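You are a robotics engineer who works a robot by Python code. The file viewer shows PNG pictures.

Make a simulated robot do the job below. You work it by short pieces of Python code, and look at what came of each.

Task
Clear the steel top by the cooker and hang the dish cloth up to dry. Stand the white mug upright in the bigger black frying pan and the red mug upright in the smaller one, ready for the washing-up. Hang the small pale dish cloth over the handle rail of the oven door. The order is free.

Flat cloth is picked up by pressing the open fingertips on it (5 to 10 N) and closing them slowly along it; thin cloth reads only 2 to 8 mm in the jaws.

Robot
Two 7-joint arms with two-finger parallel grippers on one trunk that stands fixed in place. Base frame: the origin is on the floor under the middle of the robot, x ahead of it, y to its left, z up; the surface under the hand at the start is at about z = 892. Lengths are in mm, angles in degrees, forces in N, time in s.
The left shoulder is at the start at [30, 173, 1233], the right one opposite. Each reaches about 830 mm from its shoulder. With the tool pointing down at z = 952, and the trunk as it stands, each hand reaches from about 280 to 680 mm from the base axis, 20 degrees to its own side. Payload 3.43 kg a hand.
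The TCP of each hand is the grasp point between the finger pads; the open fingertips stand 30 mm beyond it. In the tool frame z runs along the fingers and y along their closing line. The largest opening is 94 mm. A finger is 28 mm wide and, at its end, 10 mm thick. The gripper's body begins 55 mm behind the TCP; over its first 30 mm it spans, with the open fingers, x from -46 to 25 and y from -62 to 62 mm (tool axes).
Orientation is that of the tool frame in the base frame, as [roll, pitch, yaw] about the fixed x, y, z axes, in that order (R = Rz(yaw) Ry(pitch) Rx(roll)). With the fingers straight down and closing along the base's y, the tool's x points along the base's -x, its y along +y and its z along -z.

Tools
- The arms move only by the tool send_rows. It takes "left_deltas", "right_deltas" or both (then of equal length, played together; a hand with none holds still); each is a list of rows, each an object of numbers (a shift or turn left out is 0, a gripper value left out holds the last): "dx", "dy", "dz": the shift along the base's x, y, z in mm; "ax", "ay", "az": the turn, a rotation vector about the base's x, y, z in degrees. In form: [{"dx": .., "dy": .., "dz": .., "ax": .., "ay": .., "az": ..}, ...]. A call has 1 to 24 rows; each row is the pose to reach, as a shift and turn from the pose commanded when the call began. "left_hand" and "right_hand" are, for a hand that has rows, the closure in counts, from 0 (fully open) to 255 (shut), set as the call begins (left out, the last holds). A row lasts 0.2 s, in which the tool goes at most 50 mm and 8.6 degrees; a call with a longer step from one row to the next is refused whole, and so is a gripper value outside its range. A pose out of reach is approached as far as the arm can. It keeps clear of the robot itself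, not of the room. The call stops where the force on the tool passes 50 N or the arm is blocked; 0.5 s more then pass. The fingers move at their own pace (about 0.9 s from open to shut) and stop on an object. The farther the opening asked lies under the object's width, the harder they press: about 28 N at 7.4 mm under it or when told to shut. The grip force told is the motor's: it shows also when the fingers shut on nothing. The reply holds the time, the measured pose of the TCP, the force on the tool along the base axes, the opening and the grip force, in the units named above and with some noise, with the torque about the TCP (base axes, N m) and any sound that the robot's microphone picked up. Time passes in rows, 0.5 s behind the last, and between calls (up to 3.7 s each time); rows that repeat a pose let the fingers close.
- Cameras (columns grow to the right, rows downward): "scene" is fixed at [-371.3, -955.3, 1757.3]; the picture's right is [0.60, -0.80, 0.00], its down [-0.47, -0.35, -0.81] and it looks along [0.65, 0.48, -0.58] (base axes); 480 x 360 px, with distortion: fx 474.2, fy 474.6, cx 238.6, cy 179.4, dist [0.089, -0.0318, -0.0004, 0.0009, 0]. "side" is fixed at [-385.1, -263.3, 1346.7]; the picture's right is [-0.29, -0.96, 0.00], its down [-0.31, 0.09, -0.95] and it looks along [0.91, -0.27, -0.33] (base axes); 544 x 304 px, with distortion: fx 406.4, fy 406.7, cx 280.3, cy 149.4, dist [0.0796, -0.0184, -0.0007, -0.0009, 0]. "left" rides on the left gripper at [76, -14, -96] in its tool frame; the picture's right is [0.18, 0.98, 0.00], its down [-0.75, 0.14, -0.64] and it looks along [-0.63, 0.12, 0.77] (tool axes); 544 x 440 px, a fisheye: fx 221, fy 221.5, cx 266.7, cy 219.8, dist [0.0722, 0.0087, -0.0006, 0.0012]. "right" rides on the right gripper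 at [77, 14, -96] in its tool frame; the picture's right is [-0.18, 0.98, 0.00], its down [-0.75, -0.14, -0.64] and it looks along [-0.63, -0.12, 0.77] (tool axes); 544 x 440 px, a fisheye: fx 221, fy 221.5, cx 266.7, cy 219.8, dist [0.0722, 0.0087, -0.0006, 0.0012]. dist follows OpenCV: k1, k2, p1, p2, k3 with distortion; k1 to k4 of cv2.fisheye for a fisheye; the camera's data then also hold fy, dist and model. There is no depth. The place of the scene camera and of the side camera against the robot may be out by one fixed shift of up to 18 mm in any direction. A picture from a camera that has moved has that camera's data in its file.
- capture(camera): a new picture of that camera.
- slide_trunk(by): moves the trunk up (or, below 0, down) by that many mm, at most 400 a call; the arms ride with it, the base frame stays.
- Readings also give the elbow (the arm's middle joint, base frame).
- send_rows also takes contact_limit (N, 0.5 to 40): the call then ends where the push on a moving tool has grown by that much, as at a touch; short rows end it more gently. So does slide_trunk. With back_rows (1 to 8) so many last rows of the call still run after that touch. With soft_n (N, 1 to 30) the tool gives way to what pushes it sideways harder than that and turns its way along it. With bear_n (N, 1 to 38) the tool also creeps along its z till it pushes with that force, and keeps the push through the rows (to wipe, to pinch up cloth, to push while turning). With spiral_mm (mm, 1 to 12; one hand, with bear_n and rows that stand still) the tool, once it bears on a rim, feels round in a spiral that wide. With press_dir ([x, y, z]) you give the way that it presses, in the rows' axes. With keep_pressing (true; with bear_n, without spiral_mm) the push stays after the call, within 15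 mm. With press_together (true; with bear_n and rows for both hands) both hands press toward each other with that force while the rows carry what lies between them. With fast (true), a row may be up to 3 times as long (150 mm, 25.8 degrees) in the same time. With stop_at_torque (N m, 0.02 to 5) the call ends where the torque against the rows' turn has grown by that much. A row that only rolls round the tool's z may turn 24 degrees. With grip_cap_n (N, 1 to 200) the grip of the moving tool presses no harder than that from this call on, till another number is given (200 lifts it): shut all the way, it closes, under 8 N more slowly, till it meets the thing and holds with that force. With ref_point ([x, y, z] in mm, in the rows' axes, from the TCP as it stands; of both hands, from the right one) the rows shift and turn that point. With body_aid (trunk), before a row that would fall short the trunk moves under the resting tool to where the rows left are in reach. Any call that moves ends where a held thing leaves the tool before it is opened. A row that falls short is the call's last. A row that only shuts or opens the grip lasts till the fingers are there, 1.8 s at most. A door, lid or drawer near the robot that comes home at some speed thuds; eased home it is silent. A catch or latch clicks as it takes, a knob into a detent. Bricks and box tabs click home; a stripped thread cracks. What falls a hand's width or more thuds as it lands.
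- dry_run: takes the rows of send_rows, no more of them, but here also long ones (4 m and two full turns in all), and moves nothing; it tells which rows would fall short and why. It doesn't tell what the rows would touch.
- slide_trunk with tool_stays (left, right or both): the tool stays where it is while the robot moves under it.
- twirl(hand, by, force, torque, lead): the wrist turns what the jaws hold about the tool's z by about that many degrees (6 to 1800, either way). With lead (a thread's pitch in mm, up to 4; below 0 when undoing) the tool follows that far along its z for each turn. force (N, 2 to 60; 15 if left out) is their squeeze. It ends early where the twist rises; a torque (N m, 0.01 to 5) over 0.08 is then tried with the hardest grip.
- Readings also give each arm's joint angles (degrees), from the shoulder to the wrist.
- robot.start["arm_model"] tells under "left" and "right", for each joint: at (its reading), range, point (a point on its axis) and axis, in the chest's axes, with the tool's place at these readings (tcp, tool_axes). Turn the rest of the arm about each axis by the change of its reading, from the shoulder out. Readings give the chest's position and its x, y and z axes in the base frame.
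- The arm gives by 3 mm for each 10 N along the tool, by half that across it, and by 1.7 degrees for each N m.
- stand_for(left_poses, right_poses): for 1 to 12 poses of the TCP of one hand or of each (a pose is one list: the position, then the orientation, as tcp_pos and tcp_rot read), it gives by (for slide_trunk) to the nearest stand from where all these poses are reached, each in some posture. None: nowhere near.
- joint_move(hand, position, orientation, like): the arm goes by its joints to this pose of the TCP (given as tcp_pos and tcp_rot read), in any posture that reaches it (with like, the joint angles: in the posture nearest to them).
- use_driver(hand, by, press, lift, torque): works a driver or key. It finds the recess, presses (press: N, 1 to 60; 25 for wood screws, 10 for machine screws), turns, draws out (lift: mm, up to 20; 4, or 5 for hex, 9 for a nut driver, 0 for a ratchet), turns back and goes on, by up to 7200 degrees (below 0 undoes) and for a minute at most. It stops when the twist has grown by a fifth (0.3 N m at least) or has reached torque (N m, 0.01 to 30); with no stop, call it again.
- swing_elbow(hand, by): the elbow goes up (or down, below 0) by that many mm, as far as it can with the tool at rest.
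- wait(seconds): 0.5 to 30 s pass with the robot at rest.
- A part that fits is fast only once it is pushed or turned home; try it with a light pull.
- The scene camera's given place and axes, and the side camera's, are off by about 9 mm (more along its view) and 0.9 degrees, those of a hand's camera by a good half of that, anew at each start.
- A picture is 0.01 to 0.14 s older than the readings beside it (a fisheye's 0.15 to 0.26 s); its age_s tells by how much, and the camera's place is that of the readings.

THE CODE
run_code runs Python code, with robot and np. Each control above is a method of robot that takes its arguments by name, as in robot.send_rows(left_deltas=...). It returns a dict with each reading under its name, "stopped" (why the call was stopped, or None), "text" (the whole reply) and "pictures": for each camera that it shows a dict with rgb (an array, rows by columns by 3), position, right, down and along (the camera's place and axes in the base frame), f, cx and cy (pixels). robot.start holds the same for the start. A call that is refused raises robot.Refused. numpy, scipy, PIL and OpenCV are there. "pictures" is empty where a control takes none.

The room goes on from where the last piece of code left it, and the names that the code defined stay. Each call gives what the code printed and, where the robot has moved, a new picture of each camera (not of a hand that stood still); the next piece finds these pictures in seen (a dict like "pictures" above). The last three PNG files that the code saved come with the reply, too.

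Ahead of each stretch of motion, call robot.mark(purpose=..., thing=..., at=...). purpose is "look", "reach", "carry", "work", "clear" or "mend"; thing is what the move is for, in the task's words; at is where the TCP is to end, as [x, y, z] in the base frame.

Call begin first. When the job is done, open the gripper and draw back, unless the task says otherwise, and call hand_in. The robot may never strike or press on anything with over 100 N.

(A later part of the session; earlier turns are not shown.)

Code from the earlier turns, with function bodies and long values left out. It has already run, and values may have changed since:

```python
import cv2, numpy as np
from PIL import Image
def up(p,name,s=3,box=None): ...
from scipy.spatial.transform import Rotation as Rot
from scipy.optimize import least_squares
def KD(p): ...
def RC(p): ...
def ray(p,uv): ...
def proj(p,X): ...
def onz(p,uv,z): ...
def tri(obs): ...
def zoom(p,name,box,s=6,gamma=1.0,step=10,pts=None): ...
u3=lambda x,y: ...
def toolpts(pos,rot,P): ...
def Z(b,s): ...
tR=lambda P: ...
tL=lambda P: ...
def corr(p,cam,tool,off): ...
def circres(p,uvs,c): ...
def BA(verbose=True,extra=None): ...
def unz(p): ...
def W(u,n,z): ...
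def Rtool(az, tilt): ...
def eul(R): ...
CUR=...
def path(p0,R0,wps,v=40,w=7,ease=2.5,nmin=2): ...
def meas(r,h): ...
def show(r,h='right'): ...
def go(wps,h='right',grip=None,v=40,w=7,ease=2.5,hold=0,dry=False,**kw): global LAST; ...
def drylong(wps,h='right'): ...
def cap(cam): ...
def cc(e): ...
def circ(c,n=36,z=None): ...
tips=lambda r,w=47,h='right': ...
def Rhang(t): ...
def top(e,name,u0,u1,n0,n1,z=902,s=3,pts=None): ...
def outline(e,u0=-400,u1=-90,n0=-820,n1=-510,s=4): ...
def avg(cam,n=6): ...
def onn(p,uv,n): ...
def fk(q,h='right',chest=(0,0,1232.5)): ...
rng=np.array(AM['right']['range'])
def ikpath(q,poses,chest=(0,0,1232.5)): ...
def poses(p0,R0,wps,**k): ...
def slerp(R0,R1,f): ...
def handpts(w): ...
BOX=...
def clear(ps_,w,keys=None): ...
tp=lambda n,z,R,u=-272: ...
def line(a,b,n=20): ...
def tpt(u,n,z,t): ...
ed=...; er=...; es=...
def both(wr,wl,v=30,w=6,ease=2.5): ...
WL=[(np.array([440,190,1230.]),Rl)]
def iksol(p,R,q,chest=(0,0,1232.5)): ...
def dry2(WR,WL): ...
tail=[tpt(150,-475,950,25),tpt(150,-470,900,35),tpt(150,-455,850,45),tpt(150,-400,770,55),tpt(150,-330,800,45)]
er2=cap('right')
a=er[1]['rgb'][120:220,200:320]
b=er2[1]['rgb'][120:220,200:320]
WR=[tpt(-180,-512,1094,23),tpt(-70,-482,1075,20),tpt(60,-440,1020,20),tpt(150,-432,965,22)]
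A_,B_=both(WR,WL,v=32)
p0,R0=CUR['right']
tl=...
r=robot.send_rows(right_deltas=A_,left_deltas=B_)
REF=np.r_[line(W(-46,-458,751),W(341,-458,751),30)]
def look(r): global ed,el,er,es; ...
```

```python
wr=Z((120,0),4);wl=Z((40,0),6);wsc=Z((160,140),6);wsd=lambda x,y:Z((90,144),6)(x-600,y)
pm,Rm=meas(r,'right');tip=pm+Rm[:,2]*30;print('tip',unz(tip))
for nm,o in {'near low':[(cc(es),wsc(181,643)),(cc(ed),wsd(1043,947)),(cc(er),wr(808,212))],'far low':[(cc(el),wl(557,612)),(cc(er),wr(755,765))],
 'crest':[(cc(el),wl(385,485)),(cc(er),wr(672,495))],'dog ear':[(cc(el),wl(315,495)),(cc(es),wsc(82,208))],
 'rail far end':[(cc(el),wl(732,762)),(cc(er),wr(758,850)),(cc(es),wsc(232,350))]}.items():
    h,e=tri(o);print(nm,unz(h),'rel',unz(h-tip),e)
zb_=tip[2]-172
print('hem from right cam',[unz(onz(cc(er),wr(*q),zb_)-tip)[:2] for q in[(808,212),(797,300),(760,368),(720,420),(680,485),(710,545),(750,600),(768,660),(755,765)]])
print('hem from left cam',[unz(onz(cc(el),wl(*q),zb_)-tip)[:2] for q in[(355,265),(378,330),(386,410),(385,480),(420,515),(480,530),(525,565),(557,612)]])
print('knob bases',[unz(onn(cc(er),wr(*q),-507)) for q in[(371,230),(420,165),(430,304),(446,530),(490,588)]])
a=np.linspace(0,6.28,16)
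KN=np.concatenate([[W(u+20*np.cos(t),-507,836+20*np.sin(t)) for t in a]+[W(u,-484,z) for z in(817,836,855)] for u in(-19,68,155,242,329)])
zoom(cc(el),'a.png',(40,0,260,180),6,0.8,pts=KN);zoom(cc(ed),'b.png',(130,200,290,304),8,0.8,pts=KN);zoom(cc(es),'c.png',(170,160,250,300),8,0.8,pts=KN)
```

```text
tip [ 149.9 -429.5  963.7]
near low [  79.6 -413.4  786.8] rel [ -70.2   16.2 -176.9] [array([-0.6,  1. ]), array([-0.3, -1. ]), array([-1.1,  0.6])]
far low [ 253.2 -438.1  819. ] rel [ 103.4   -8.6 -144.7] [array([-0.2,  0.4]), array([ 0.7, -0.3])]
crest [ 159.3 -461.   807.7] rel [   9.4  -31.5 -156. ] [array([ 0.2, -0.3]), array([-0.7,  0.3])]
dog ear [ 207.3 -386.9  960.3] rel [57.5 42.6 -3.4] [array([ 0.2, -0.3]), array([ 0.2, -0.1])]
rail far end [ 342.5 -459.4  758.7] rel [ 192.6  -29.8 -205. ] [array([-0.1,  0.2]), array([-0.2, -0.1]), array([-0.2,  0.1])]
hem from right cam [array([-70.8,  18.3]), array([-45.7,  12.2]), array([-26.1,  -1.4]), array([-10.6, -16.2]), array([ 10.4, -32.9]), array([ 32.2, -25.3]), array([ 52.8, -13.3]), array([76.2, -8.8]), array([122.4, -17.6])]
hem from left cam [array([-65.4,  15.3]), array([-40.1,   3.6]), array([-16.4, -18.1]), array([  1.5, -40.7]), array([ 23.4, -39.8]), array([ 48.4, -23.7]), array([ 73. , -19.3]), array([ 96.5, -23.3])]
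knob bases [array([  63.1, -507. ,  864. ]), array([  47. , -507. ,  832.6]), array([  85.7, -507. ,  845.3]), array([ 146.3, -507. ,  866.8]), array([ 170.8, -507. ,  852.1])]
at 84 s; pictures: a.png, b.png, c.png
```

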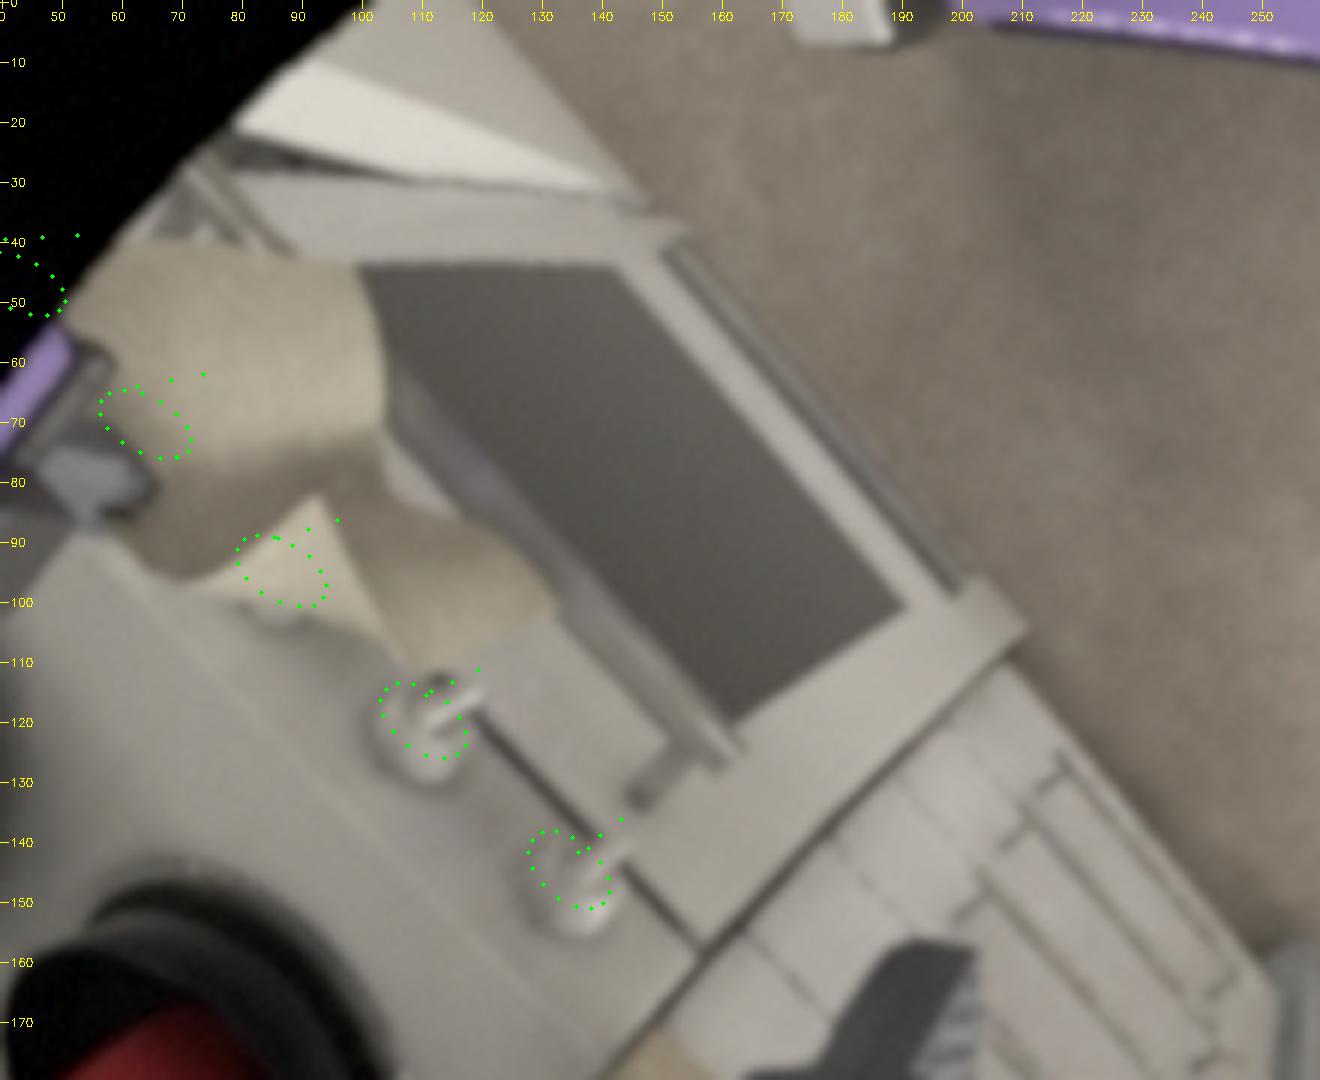

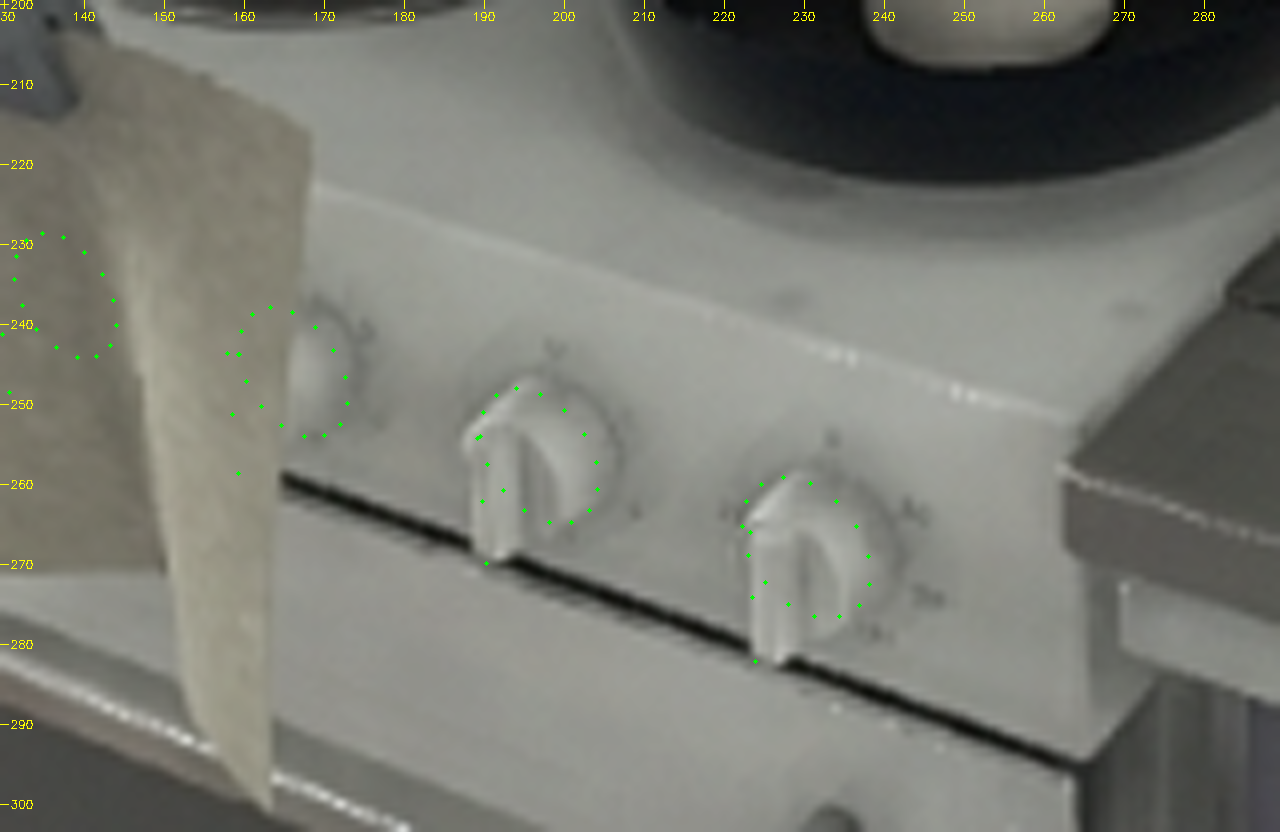

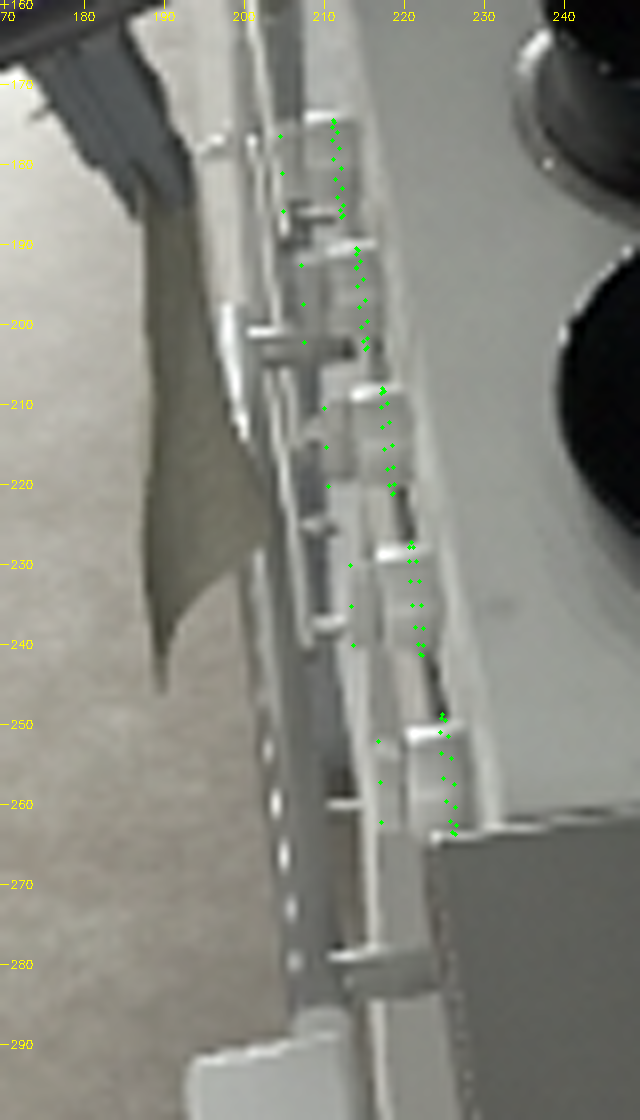

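```python
def tpy(u,n,z,t,yaw=0):
    R=Rot.from_euler('z',yaw,degrees=True).as_matrix()@Rhang(t);return (W(u,n,z)-R[:,2]*30,R)
BOX['cooker']=([-95,-1100,0],[400,-507,893]);BOX['rail']=([-48,-469,743],[343,-449,765])
W1=[tpy(178,-450,955,22,5),tpy(187,-484,952,22,8)]
W2=[tpy(187,-484,905,22,8),tpy(187,-474,875,26,5),tpy(187,-456,838,34,0)]
W3=[tpy(187,-425,815,50),tpy(187,-400,775,68),tpy(187,-405,735,80)]
ps_=poses(*CUR['right'],W1+W2+W3,v=20,w=5)
for k,v in clear(ps_,2,['cooker','knobs','rail','pans']).items(): print(k,v)
drylong(W1+W2+W3+[tpy(187,-340,730,80),tpy(187,-320,850,50)])
```

```text
cooker [ 98.  91.  80.  70.  60.  42.  24.  14.  21.  29.  38.  49.  59.  69.  78.  89.  97. 102. 102. 102. 100. 100.]
knobs [116. 111. 102.  94.  87.  68.  48.  30.  18.   7.  13.  24.  34.  44.  53.  64.  74.  81.  87.  94. 100. 101.]
rail [196. 191. 186. 184. 180. 160. 141. 122. 104.  87.  70.  59.  55.  53.  51.  51.  52.  50.  46.  44.  42.  42.]
pans [106. 100.  88.  70.  53.  49.  39.  42.  56.  69.  85. 104. 118. 129. 141. 154. 167. 178. 186. 196. 202. 204.]
right hand would fall short: row 8, 9 (row 8: joint 2 at its end (1 is at the shoulder); short by 9.0 mm and 2.0 degrees; another posture of the arm reaches the last pose; with body_aid the robot looks for a place from which the rows are in reach)
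at 84 s; pictures: scene, side
```

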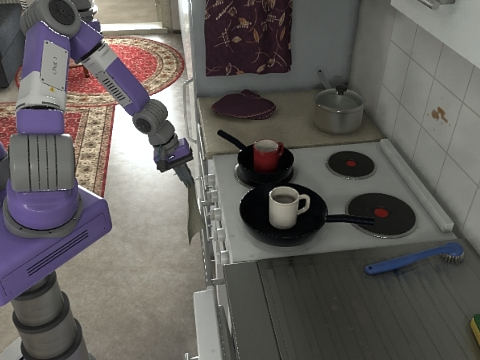

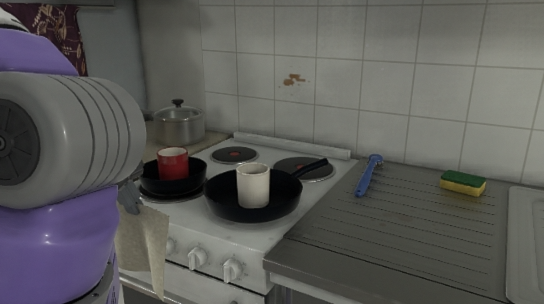

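```python
robot.mark(purpose='carry',thing='dish cloth',at=list(map(float,W1[-1][0])))
r=go(W1,v=12,w=3,ease=2.5,hold=2)
REF=line(W(-46,-459,754),W(341,-459,754),30)
look(r)
```

```text
t 86.4 stopped None pos [466.9, -201.2, 979.2] unz [ 186.2 -473.1  979.2] rot [-157.9, -0.7, -126.7] F [1.0, 0.8, -0.3] T [-0.01, 0.01, -0.01] w 2.2 gf 13.1 J [-47.0, 69.8, -61.5, 117.9, -91.4, -18.5, 55.3] elb [261.0, -14.1, 1392.2]
at 87 s; pictures: scene, right, side, a.png, b.png, c.png
```

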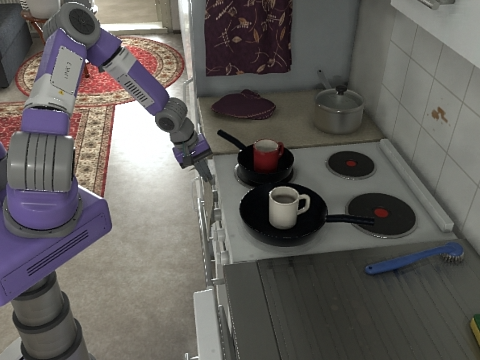

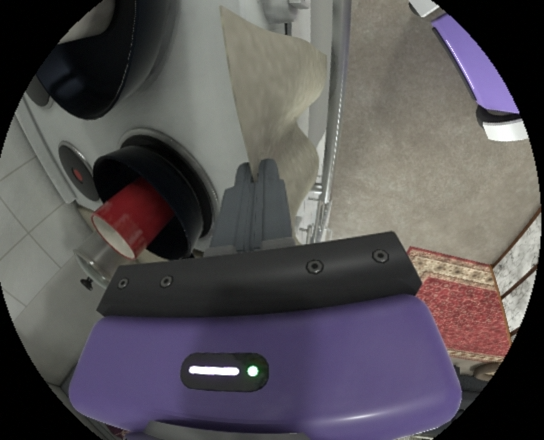

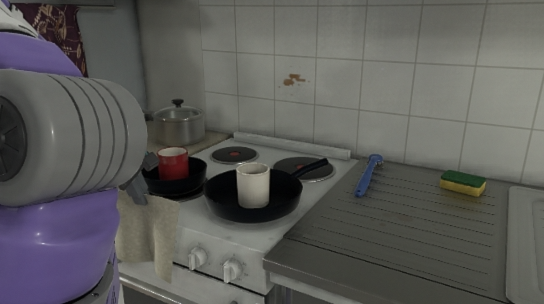

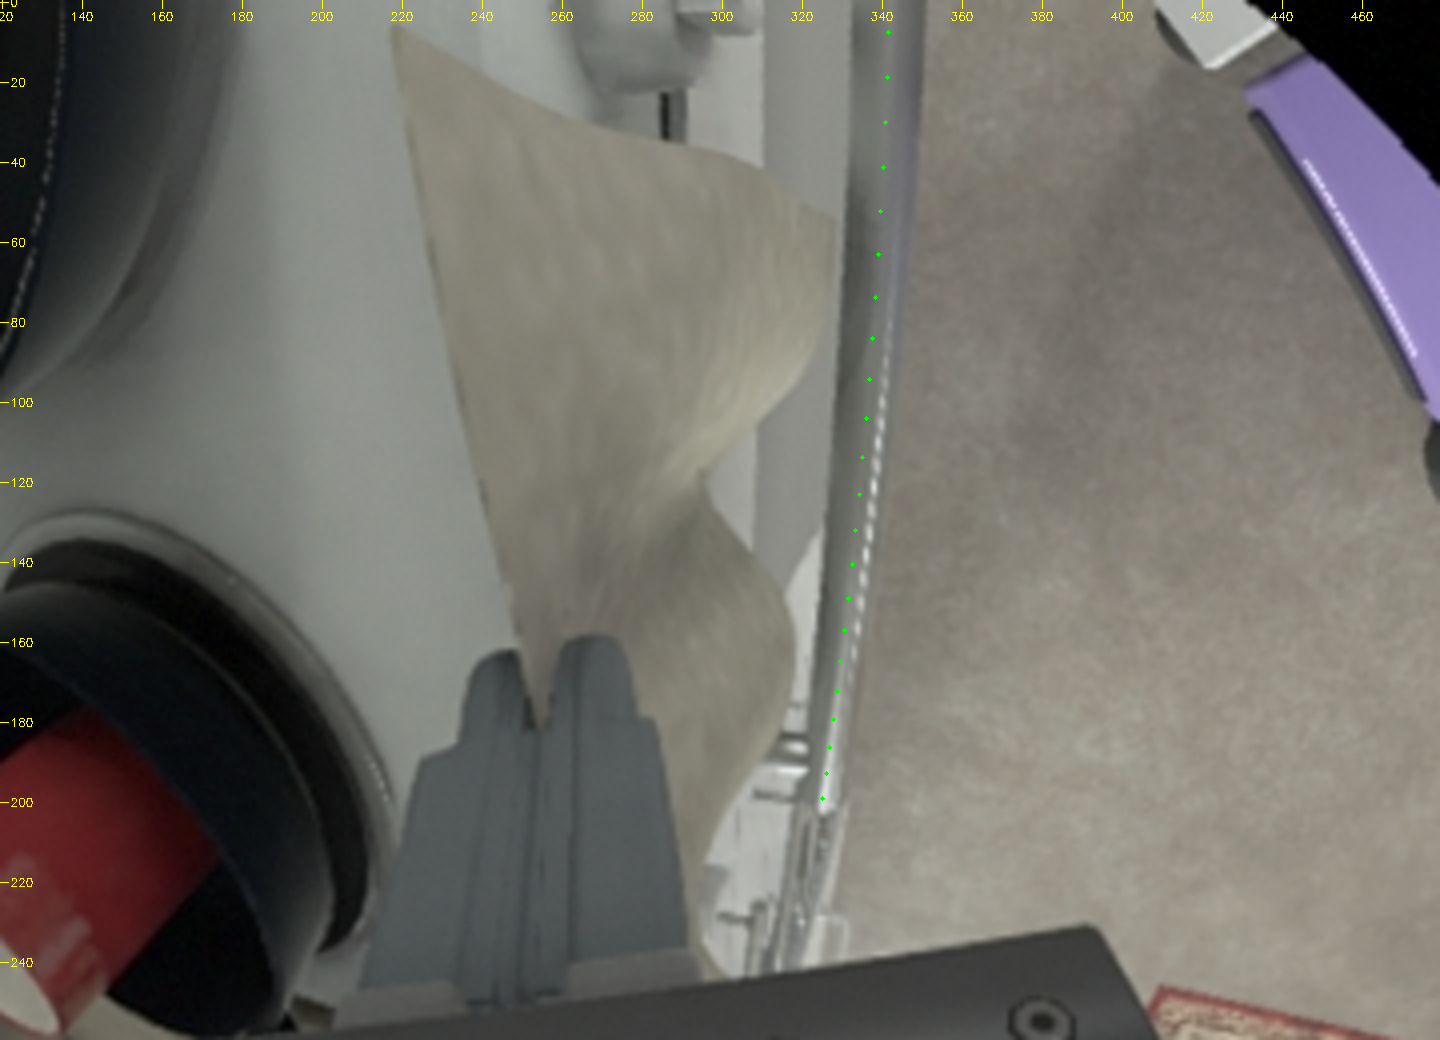

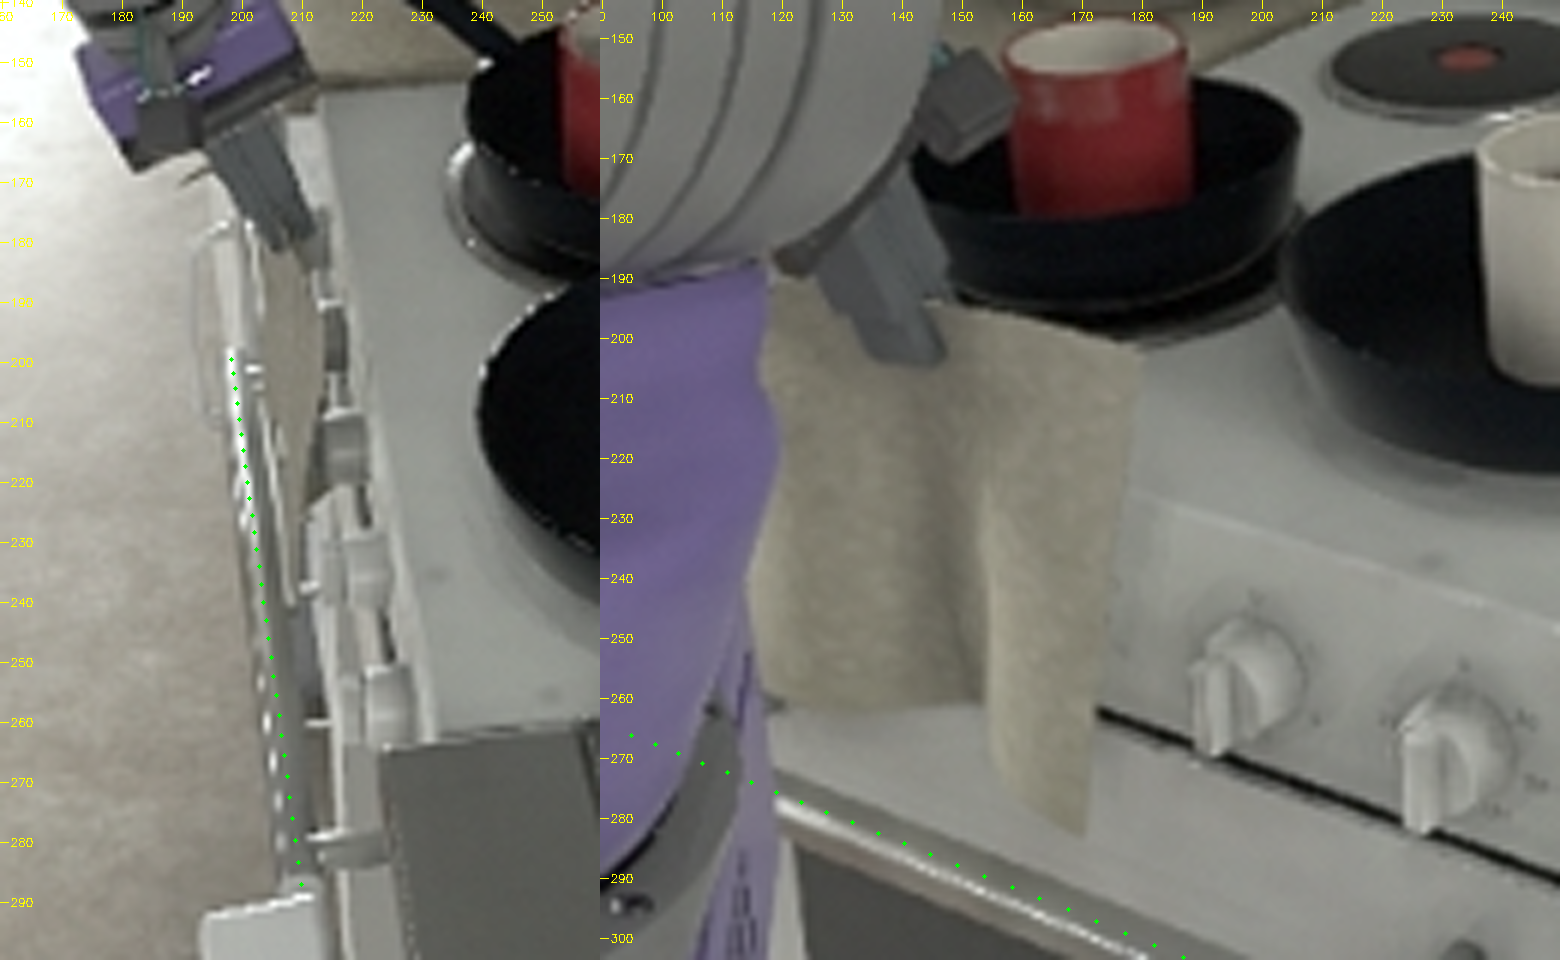

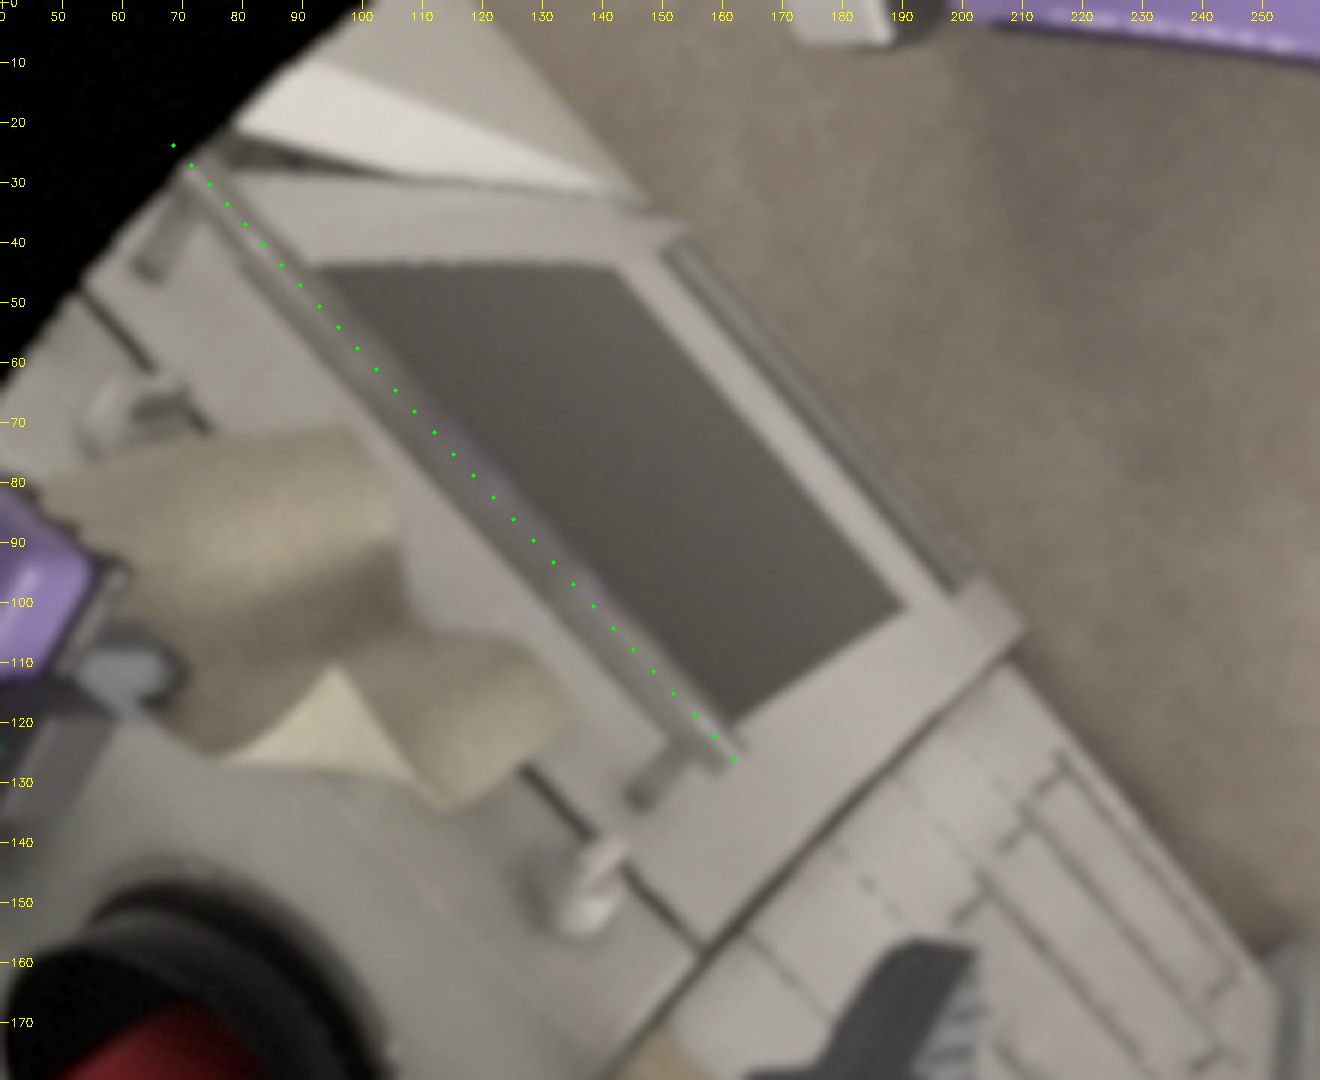

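```python
p,R_=CUR['right']
robot.mark(purpose='carry',thing='dish cloth',at=list(map(float,p+[0,0,-60])))
r=robot.slide_trunk(by=-60,contact_limit=6);LAST=r;show(r);print(r['text'][-250:])
CUR['right']=(p+[0,0,-60],R_) if not r['stopped'] else meas(r,'right');CUR['left']=meas(r,'left')
look(r)
```

```text
t 91.3 stopped None pos [466.4, -202.0, 918.8] unz [ 185.3 -473.3  918.8] rot [-157.9, -0.6, -126.8] F [-0.4, 0.3, 0.0] T [-0.04, -0.01, -0.02] w 2.2 gf 13.9 J [-46.7, 70.1, -61.2, 117.8, -90.7, -18.4, 54.8] elb [263.8, -13.9, 1331.7]

right_joint angles: [-46.7, 70.1, -61.2, 117.8, -90.7, -18.4, 54.8]
right_elbow: [263.8, -13.9, 1331.7]
trunk travel left (down, up): [-290.0, 120.0]
chest position: [-0.3, 0.2, 1175.4]
chest axes: [[1.0, 0.0, 0.0], [0.0, 1.0, 0.0], [0.0, 0.0, 1.0]]
at 91 s; pictures: scene, right, left, side, a.png, b.png, c.png
```

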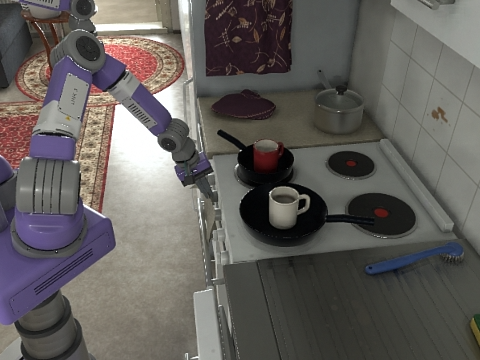

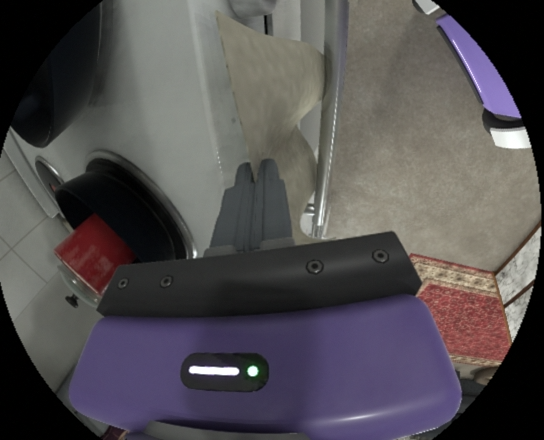

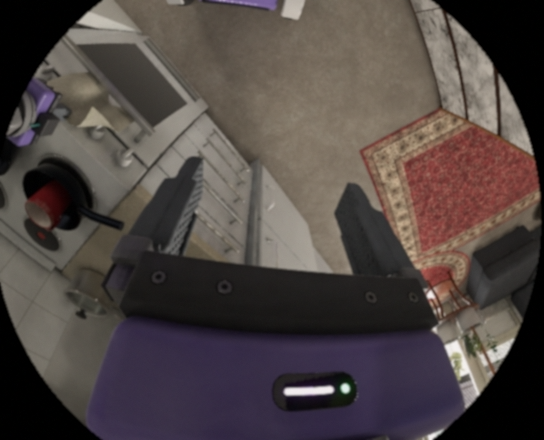

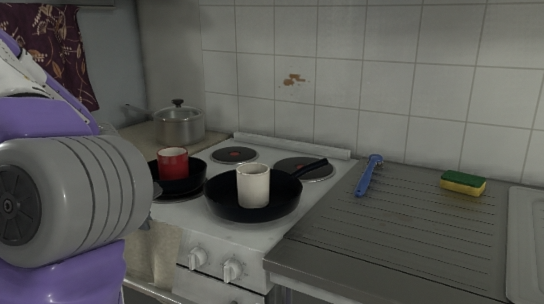

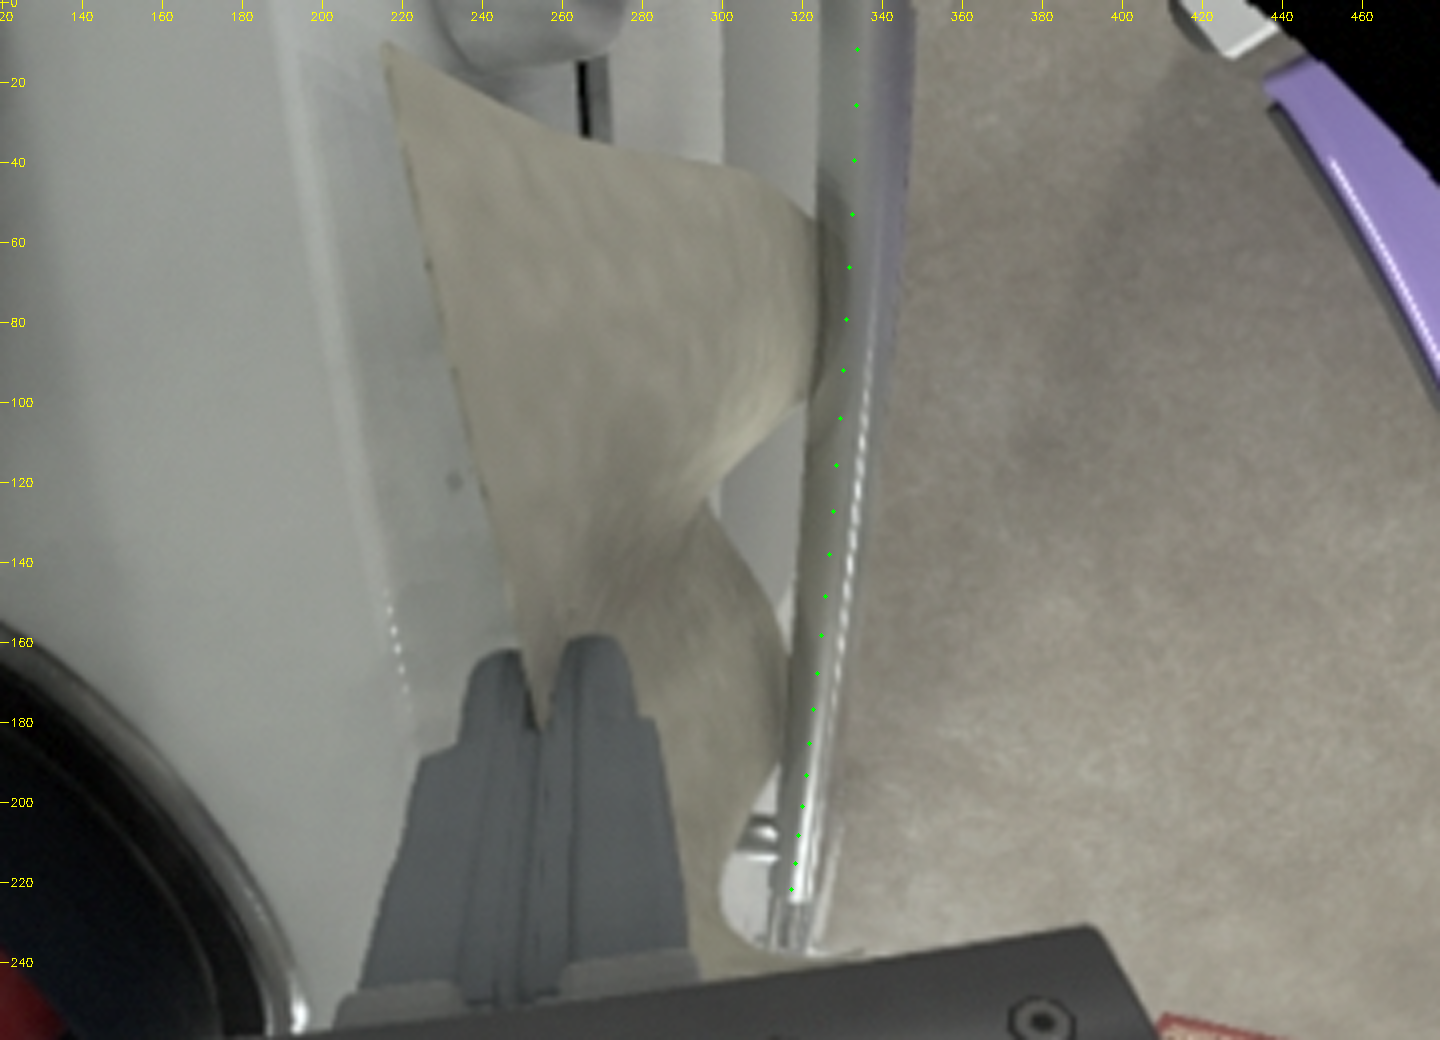

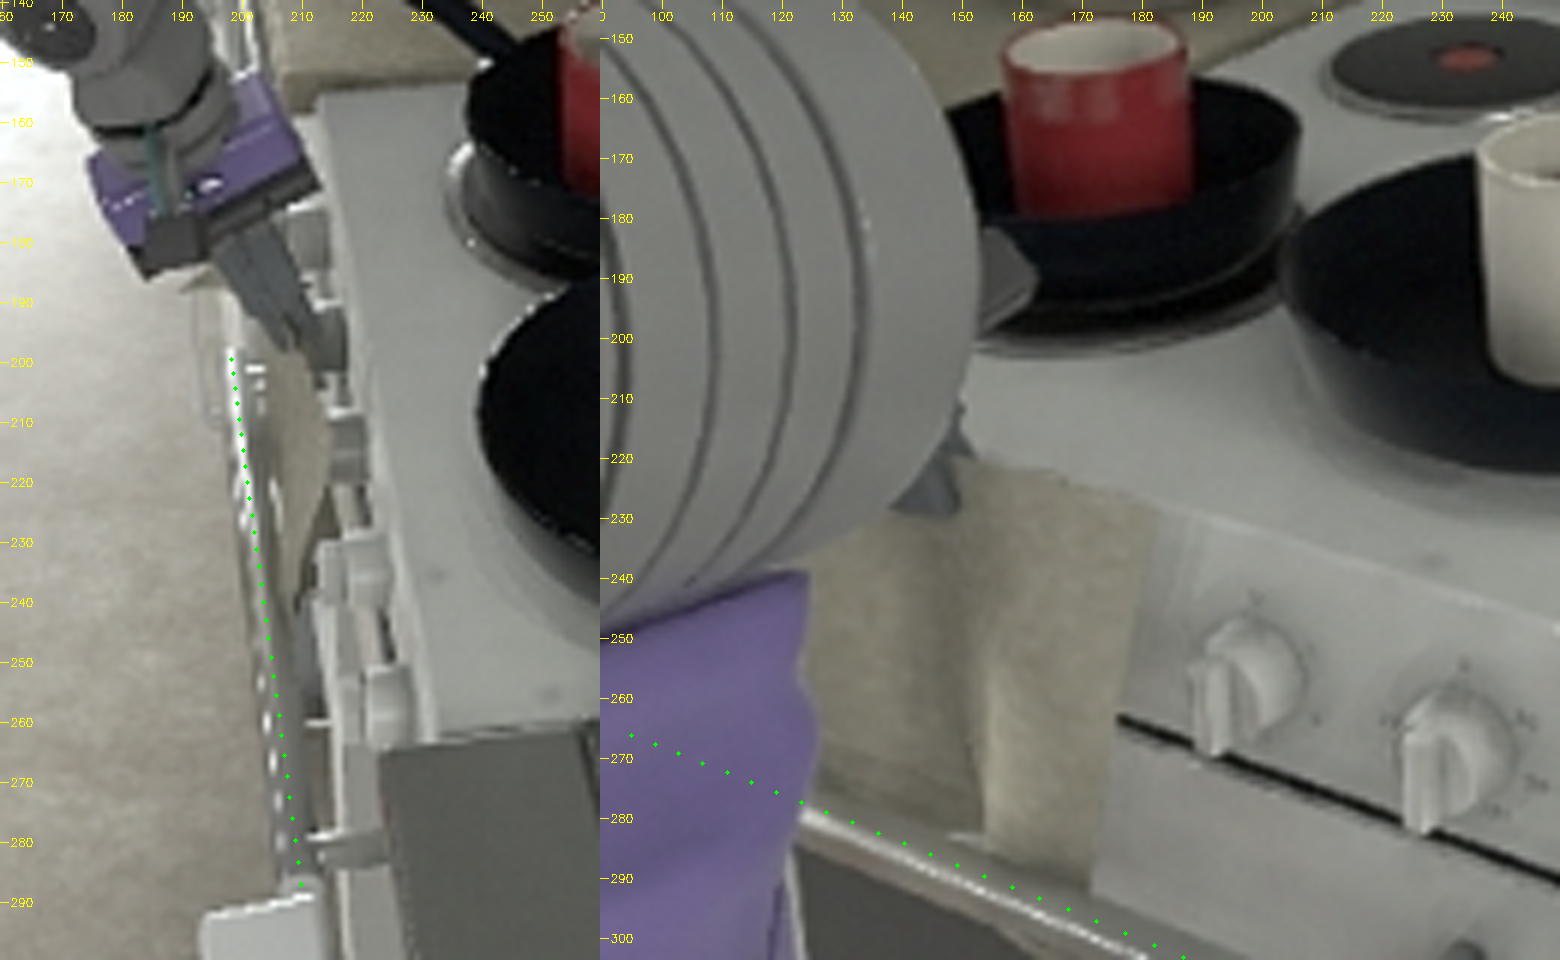

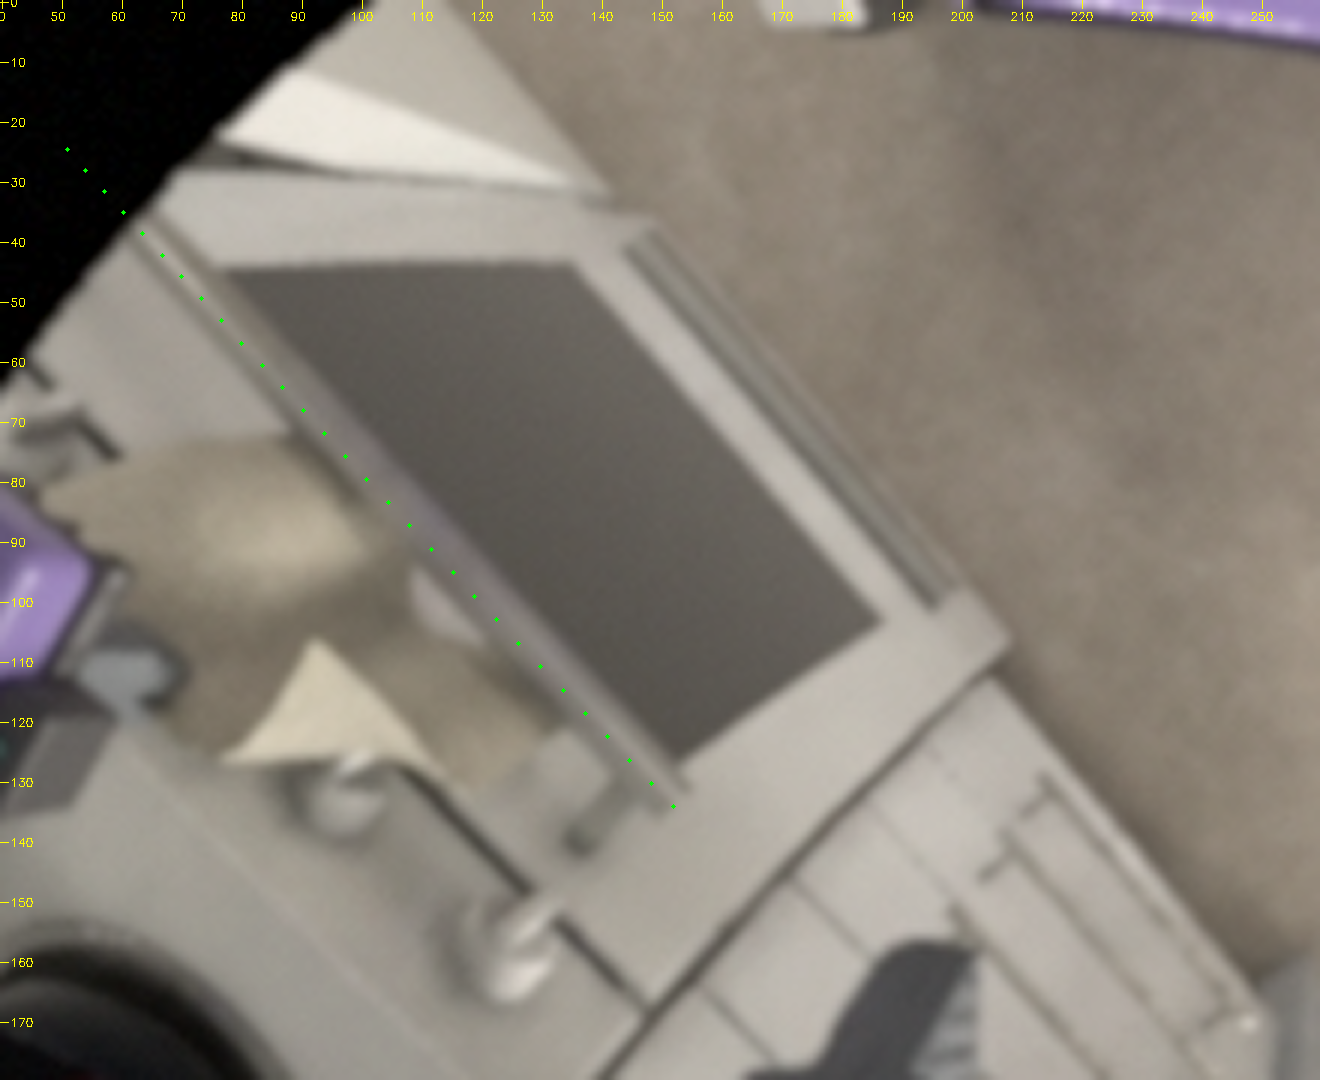

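```python
W2=[tpy(187,-473,874,26,6),tpy(187,-456,838,35,1),tpy(187,-428,813,50),tpy(187,-402,778,66)]
ps_=poses(*CUR['right'],W2,v=12,w=4)
for k,v in clear(ps_,2,['cooker','knobs','rail']).items(): print(k,v)
d=drylong(W2+[tpy(187,-403,735,80),tpy(187,-345,730,80),tpy(187,-320,850,50)])
d=go(W2,v=12,w=4,dry=True)
if 'every row is in reach' in d['text']:
    robot.mark(purpose='work',thing='dish cloth',at=list(map(float,W2[-1][0])))
    r=go(W2,v=12,w=4)
    look(r)
    zoom(cc(es),'b.png',(150,170,250,290),9,0.8,pts=REF)
```

```text
cooker [ 11.  15.  20.  26.  30.  35.  40.  47.  55.  62.  70.  77.  84.  90.  96.  99. 100.]
knobs [29. 25. 19. 14.  7. 10. 15. 22. 30. 37. 45. 52. 59. 66. 73. 78. 80.]
rail [121. 115. 106.  96.  86.  76.  67.  60.  55.  51.  49.  47.  46.  46.  47.  48.  48.]
every row is in reach
17 every row is in reach
t 95.5 stopped None pos [397.6, -131.7, 789.6] unz [ 186.7 -374.9  789.6] rot [-114.0, -0.1, -135.1] F [0.6, -0.6, 0.6] T [0.0, 0.05, 0.02] w 2.2 gf 13.4 J [-33.9, 95.4, -14.2, 108.8, -105.2, 71.4, 102.8] elb [297.3, 8.7, 1171.5]
at 96 s; pictures: scene, right, side, a.png, c.png, b.png
```

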